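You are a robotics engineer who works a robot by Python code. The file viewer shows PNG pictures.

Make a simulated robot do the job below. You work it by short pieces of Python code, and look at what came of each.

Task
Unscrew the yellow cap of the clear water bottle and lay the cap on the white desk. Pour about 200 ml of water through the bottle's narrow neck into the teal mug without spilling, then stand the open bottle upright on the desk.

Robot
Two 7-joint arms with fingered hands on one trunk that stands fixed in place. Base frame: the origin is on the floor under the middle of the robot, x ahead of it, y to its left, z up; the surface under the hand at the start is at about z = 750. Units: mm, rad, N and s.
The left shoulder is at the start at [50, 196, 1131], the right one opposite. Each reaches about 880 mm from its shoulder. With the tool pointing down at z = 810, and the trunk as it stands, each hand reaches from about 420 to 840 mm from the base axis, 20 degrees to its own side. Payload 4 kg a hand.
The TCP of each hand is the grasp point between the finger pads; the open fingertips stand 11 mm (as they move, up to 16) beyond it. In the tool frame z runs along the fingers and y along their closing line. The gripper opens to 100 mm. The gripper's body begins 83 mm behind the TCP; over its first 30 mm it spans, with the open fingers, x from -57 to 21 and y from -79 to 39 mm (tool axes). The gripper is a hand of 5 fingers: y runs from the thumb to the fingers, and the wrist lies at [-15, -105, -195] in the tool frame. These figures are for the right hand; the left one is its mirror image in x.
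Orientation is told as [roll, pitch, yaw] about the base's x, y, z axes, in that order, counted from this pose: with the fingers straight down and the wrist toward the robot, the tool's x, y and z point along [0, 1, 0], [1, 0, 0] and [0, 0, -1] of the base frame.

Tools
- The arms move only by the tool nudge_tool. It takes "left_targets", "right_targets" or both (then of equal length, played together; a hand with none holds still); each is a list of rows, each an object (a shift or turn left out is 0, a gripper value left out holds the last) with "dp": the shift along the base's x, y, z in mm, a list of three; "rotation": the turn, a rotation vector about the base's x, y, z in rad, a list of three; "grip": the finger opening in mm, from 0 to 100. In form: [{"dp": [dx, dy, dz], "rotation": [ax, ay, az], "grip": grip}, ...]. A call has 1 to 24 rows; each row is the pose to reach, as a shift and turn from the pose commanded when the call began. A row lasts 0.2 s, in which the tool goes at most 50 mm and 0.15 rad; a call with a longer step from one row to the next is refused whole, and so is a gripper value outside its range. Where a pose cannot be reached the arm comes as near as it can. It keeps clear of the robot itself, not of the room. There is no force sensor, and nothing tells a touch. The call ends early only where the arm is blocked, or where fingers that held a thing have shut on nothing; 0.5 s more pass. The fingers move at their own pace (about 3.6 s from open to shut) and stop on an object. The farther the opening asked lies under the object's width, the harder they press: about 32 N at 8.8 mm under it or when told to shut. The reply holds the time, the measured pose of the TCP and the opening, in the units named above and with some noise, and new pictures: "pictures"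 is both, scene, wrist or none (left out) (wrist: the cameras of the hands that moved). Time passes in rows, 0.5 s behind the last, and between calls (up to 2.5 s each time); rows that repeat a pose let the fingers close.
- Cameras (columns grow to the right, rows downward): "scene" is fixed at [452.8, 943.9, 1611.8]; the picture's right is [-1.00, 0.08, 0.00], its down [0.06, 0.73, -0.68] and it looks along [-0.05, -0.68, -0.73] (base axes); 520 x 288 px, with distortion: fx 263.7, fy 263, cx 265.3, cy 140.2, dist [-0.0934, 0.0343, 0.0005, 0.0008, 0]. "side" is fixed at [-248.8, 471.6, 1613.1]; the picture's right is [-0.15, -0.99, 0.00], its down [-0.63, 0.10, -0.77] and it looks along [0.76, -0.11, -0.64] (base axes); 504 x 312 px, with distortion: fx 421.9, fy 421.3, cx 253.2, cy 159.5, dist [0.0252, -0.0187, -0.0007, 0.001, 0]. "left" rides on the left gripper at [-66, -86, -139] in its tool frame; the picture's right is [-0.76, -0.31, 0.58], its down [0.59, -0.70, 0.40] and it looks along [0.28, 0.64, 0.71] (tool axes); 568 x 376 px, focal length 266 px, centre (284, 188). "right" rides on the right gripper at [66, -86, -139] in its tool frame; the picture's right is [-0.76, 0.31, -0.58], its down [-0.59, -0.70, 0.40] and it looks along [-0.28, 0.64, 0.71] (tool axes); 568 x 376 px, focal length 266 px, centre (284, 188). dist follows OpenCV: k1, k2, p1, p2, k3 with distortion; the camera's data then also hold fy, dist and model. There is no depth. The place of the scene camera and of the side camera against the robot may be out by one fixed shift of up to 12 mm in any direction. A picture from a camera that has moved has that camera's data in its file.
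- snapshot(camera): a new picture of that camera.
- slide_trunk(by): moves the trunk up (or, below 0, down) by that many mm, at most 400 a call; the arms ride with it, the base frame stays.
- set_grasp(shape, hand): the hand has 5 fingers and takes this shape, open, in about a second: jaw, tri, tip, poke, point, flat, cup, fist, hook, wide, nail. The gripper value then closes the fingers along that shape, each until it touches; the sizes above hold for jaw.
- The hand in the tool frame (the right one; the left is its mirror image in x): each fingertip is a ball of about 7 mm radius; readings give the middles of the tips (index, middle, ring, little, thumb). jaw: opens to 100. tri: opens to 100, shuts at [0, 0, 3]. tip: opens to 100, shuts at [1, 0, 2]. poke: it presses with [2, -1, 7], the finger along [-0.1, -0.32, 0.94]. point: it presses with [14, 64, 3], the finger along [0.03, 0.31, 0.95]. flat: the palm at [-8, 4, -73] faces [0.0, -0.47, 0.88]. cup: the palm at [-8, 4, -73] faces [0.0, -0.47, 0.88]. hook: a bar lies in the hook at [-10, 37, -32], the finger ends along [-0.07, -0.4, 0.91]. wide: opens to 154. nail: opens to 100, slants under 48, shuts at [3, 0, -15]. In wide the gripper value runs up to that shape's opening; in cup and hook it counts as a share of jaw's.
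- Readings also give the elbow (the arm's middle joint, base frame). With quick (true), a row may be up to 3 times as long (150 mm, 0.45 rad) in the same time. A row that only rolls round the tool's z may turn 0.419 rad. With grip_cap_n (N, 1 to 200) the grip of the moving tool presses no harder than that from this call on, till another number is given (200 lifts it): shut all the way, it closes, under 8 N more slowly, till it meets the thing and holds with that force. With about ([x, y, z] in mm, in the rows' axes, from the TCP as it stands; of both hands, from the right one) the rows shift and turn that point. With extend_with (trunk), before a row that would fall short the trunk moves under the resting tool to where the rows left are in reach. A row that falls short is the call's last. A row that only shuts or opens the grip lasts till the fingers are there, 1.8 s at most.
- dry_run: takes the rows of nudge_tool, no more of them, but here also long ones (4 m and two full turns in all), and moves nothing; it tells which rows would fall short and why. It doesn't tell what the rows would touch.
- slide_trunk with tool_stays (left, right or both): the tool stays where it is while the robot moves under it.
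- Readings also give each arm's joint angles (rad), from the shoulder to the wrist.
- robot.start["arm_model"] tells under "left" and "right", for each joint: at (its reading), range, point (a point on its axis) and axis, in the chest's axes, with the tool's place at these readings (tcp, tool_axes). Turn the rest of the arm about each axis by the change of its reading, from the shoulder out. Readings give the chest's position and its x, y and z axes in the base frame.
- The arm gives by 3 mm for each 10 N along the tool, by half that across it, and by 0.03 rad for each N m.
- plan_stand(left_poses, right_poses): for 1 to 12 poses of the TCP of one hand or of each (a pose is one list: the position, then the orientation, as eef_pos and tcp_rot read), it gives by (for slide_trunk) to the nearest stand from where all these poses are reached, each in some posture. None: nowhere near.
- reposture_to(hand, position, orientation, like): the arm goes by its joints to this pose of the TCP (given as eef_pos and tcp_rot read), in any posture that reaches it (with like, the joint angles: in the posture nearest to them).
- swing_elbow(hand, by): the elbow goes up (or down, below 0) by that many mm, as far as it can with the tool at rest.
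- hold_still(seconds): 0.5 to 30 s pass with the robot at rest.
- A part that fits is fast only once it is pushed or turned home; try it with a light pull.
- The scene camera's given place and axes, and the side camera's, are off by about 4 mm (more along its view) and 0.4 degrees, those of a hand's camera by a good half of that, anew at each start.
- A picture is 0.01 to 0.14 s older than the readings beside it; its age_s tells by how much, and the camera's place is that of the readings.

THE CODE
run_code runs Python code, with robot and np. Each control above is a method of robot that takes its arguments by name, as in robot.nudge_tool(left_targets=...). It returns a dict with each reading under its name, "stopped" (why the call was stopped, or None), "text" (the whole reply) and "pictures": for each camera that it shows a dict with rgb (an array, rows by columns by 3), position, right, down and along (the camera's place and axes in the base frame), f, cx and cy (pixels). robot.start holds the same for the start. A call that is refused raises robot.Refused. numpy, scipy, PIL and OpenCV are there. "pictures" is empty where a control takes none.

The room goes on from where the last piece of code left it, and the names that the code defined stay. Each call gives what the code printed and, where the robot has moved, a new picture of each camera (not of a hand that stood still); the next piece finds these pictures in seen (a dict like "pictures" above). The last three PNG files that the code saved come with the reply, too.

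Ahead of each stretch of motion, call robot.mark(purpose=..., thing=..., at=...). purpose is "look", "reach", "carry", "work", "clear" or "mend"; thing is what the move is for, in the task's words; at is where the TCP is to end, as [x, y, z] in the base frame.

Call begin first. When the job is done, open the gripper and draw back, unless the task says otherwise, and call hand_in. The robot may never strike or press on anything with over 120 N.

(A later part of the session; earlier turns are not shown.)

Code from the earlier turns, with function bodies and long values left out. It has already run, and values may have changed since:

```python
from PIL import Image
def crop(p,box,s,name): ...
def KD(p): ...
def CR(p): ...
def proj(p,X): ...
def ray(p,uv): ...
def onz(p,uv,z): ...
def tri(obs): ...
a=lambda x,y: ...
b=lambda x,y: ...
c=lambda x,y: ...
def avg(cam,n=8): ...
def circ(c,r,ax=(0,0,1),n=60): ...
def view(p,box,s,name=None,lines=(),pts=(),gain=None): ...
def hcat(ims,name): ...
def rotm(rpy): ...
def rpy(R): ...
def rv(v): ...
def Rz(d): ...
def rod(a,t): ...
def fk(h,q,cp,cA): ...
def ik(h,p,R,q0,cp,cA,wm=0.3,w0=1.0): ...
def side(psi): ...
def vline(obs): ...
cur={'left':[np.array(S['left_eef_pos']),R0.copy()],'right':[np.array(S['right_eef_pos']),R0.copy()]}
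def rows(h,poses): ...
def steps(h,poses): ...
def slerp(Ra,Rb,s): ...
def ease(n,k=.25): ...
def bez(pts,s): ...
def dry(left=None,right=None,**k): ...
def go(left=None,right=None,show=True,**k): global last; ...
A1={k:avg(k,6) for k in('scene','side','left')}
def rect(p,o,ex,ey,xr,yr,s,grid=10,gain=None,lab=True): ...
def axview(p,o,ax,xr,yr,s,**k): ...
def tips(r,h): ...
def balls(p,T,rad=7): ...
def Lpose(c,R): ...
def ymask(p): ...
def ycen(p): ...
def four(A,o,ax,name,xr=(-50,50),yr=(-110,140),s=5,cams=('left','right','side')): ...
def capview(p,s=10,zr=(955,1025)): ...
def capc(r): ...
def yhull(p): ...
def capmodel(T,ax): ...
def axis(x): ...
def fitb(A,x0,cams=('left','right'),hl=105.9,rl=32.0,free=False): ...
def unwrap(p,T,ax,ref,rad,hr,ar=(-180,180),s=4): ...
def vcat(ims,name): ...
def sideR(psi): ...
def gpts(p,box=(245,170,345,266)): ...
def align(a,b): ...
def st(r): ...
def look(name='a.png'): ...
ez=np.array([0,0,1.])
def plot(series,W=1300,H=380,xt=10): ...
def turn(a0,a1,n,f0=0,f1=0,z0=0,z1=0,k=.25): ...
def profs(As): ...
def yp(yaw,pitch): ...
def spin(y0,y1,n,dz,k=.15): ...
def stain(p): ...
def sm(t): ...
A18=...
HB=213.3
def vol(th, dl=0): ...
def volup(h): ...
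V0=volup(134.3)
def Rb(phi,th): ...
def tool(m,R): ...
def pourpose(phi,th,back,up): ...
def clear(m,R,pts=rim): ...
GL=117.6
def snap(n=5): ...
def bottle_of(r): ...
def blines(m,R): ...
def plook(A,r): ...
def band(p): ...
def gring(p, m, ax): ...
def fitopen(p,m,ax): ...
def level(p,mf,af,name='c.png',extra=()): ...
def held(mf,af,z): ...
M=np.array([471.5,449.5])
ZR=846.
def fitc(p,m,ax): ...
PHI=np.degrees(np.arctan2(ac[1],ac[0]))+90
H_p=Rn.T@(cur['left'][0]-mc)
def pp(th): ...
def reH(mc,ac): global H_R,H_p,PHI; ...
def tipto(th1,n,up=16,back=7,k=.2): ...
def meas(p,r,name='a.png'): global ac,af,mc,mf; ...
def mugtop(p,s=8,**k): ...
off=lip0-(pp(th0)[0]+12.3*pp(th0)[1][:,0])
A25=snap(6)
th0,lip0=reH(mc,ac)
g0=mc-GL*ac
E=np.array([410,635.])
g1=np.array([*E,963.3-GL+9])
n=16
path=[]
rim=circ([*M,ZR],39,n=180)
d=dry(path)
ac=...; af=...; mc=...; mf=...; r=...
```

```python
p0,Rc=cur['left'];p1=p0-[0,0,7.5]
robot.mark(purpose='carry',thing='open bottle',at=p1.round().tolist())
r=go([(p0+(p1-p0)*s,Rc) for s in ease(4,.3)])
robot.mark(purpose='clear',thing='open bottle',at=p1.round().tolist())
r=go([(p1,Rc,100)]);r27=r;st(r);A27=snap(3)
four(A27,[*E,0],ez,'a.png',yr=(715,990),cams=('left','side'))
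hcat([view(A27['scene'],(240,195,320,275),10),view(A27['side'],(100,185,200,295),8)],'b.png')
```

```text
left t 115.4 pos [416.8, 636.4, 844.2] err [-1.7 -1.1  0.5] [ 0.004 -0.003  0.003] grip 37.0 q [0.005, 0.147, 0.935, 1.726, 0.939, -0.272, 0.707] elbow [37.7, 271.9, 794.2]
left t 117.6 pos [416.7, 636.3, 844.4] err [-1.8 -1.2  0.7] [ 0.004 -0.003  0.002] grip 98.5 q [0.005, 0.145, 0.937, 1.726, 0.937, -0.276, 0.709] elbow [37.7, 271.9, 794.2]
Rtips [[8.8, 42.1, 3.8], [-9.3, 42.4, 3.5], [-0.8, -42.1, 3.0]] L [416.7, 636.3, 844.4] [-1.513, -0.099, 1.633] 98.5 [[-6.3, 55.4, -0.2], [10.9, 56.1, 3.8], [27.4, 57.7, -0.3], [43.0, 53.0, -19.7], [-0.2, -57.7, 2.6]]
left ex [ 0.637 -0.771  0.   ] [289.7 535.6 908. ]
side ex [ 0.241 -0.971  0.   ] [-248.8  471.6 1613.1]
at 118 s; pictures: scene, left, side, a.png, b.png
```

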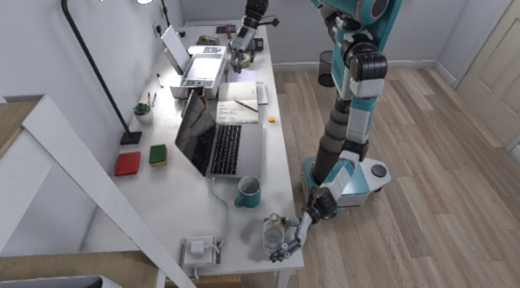

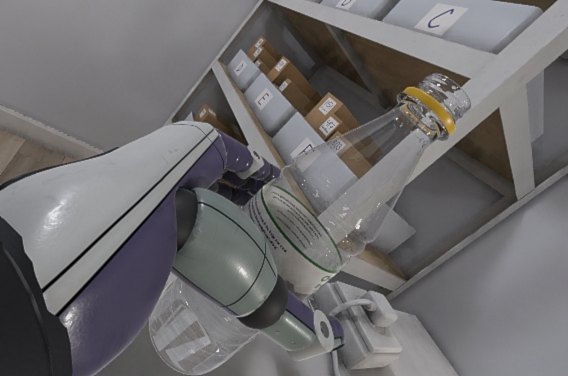

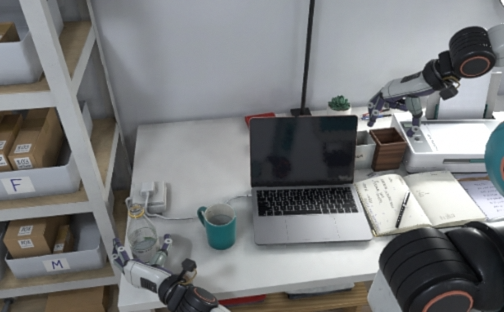

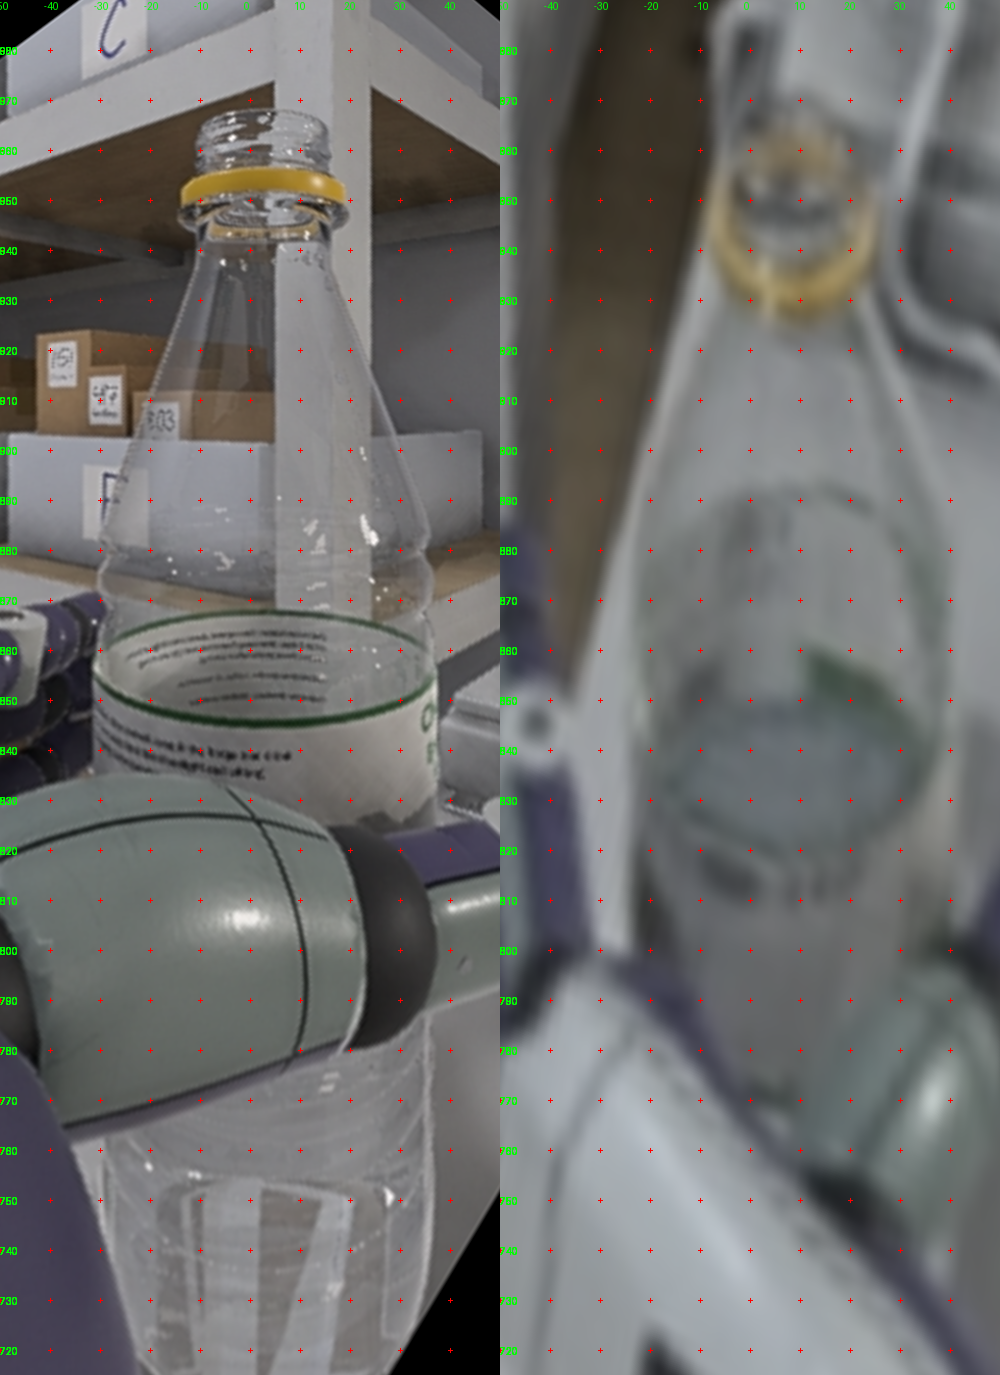

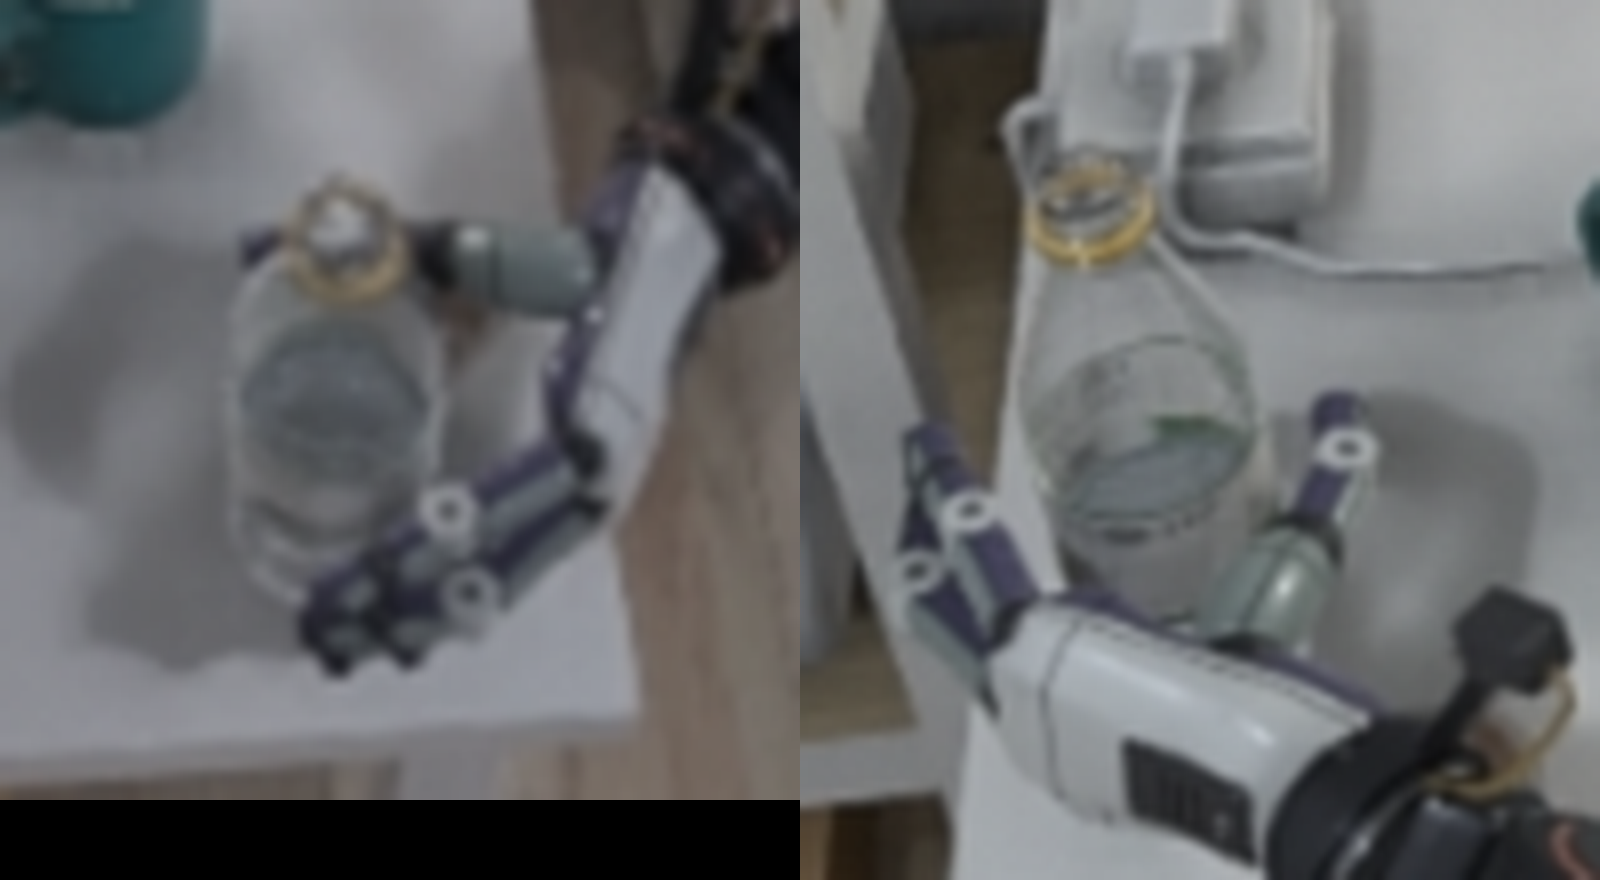

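```python
p0,Rc=cur['left'];zh=Rc[:,2]*[1,1,0];zh/=np.linalg.norm(zh);p1=p0-150*zh+[0,-4,45]
path=[(bez([p0,p0-90*zh+[0,-4,5],p1],s),Rc,100) for s in ease(9,.3)]
d=dry(path)
if 'every row is in reach' in d['text']:
    robot.mark(purpose='clear',thing='open bottle',at=p1.round().tolist())
    r=go(path);A28=snap(8)
    vcat([Image.fromarray(np.hstack([np.array(view(A[k],bx,s_)) for A in(A_,A28)])) for k,bx,s_,A_ in(('side',(100,170,320,300),4,A1),('scene',(170,100,315,280),4,A1))],'a.png')
    hcat([view(A[k],(0,0,290,376),3) for A,k in((A18,'right'),(A28,'right'))],'b.png')
    hcat([axview(A28['left'],[406,630,0],ez,(-50,50),(740,980),4)]+[mugtop(A28[k],6,gain=(30,180)) for k in('side','scene')],'c.png')
```

```text
every row is in reach
left fingertips at the last pose, as now bent (base frame): [[265.0, 678.0, 901.0], [268.0, 680.0, 884.0], [263.0, 684.0, 869.0], [242.0, 679.0, 853.0], [274.0, 566.0, 884.0]]
left t 119.8 pos [267.7, 624.7, 890.9] err [-1.1  1.1  2.2] [ 0.003 -0.002  0.003] grip 98.3 q [-0.408, 0.08, 1.101, 2.023, 1.225, -0.298, 0.757] elbow [-104.4, 248.6, 826.9]
at 120 s; pictures: scene, left, side, a.png, b.png, c.png
```

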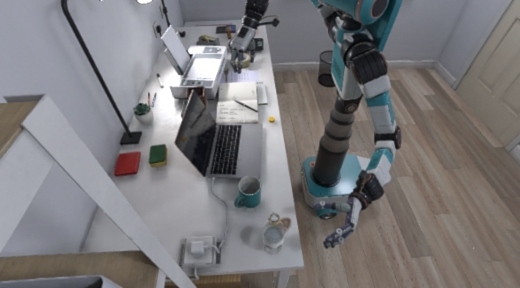

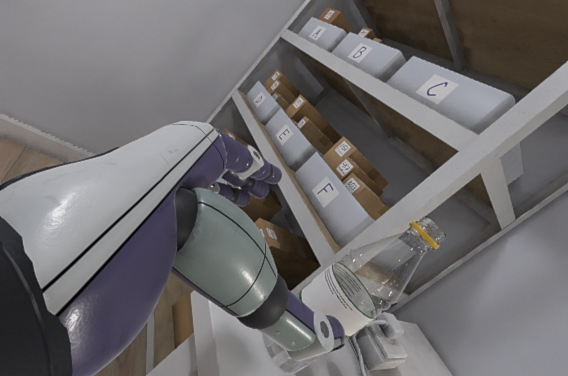

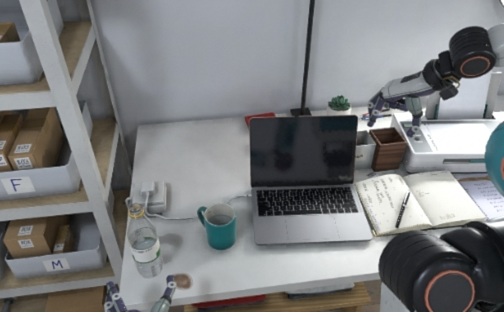

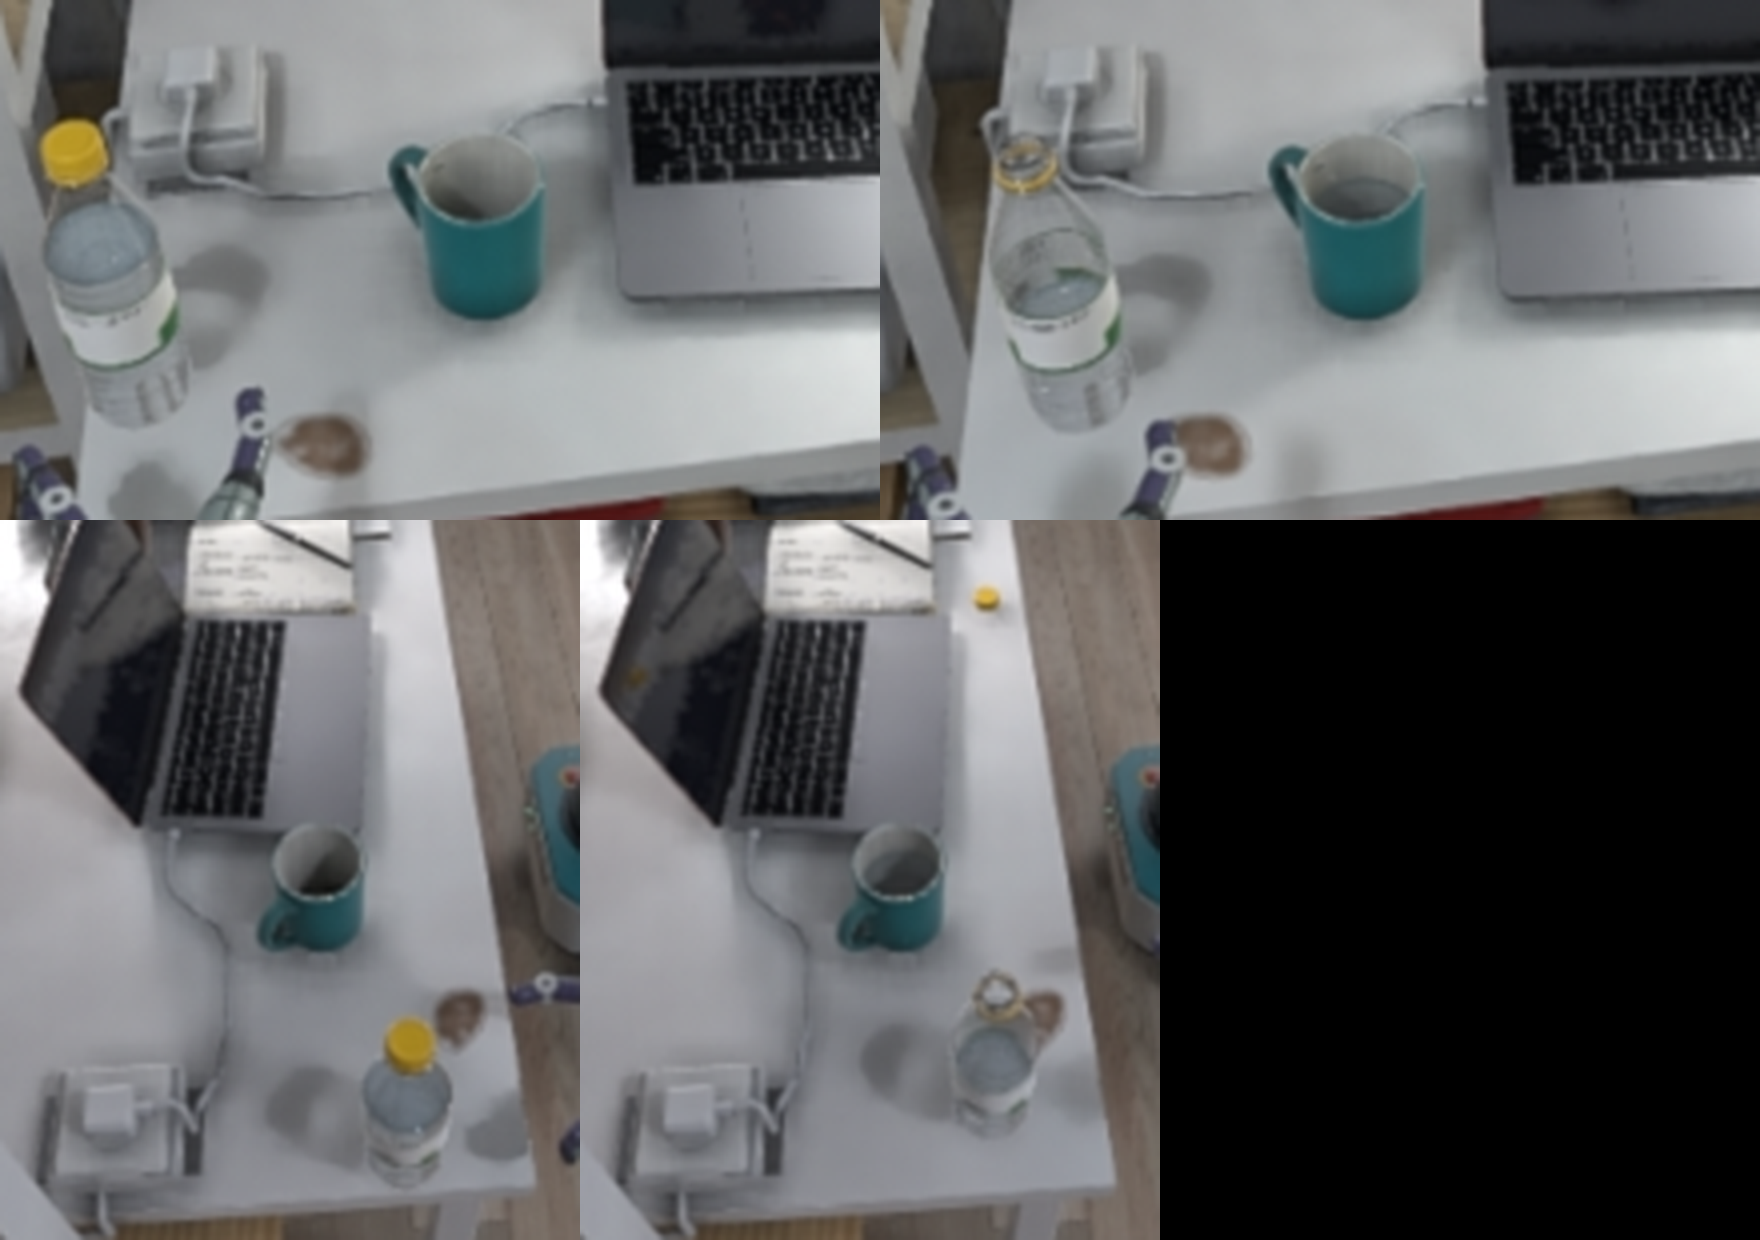

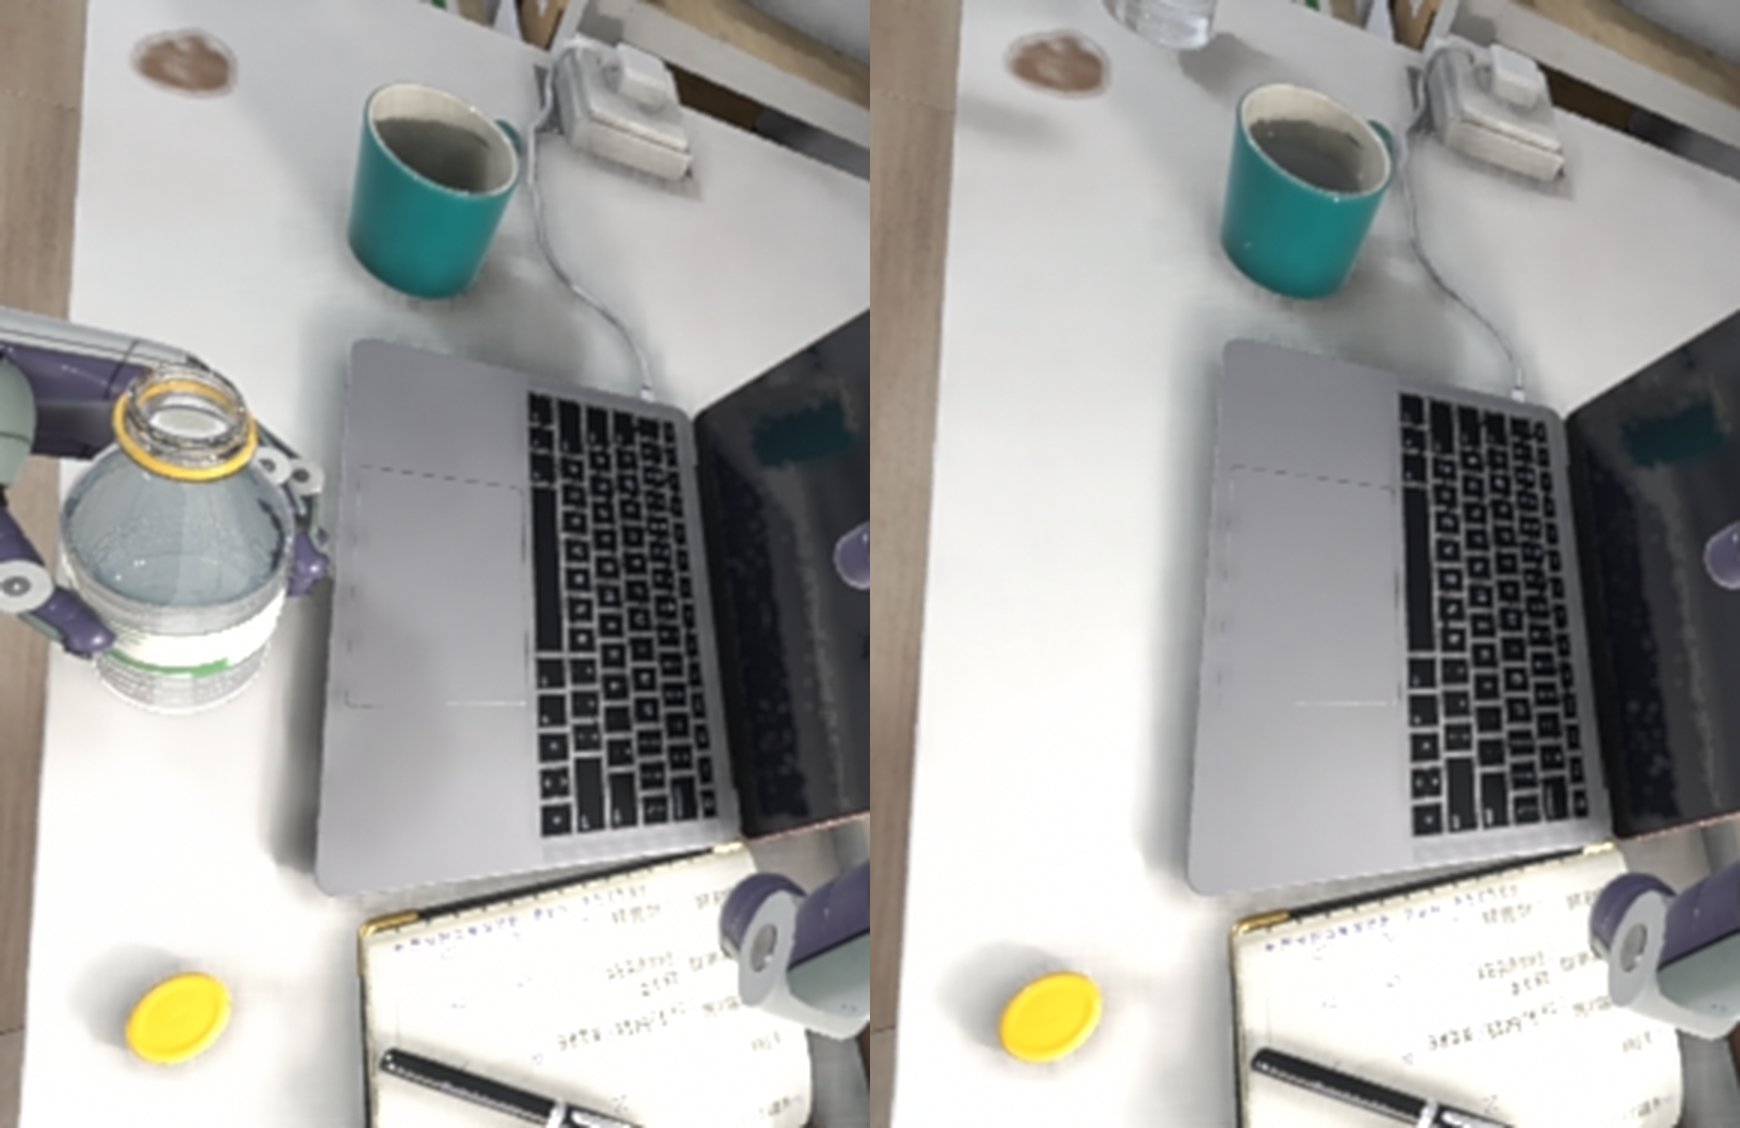

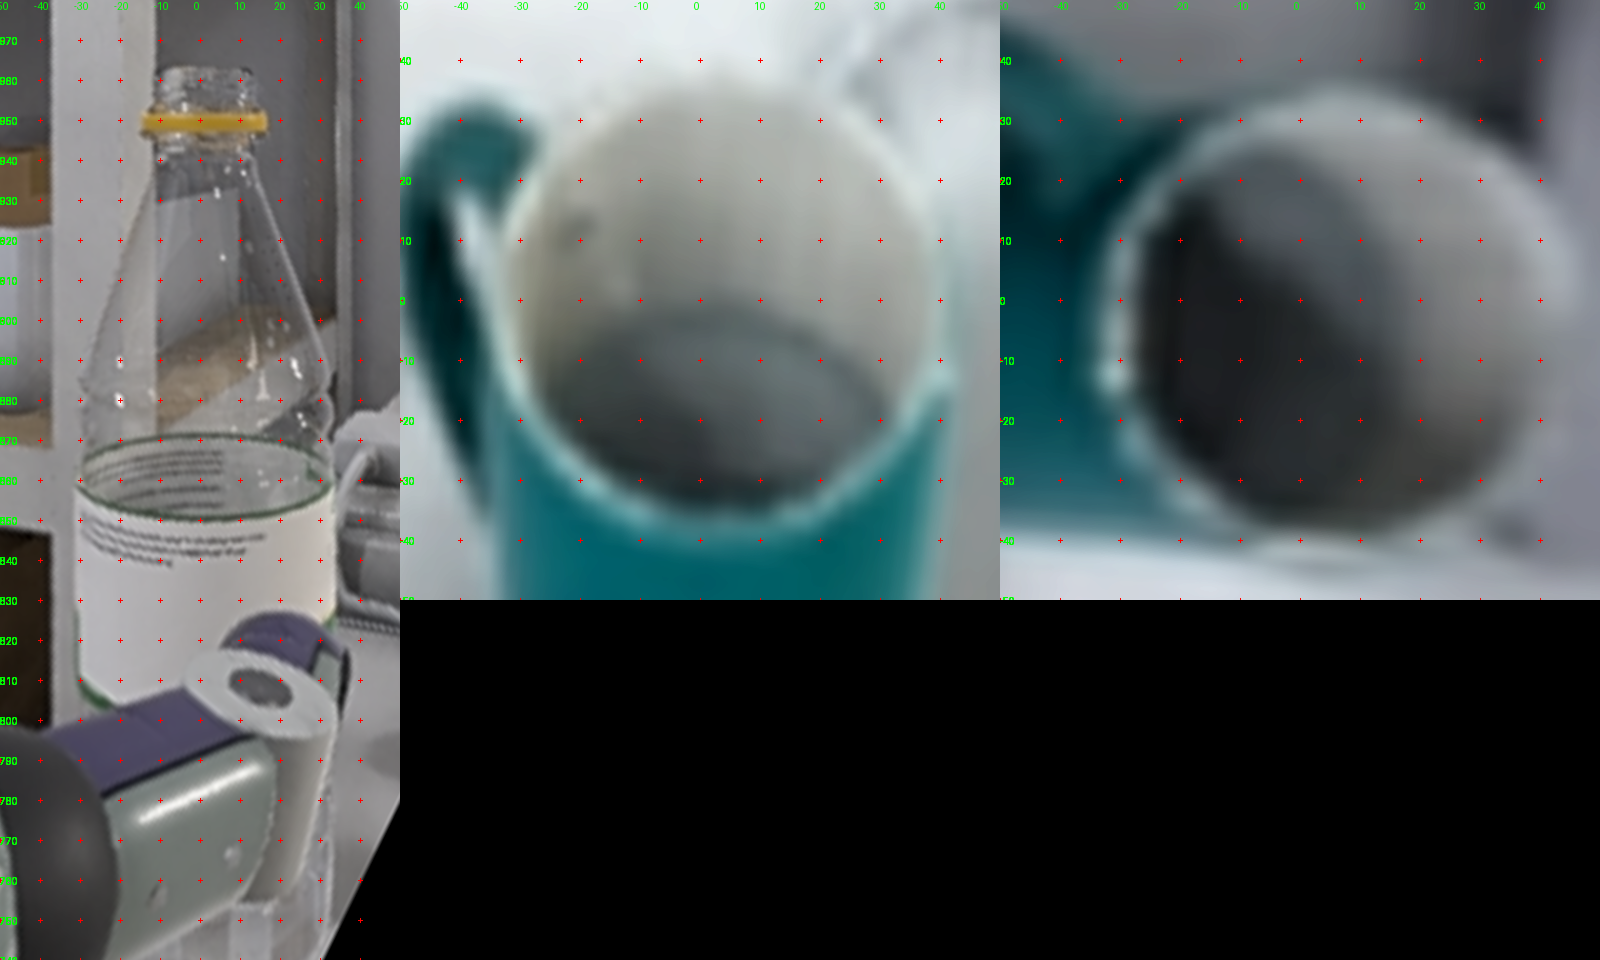

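Request:
hand_in()

```text
Handed in.
```

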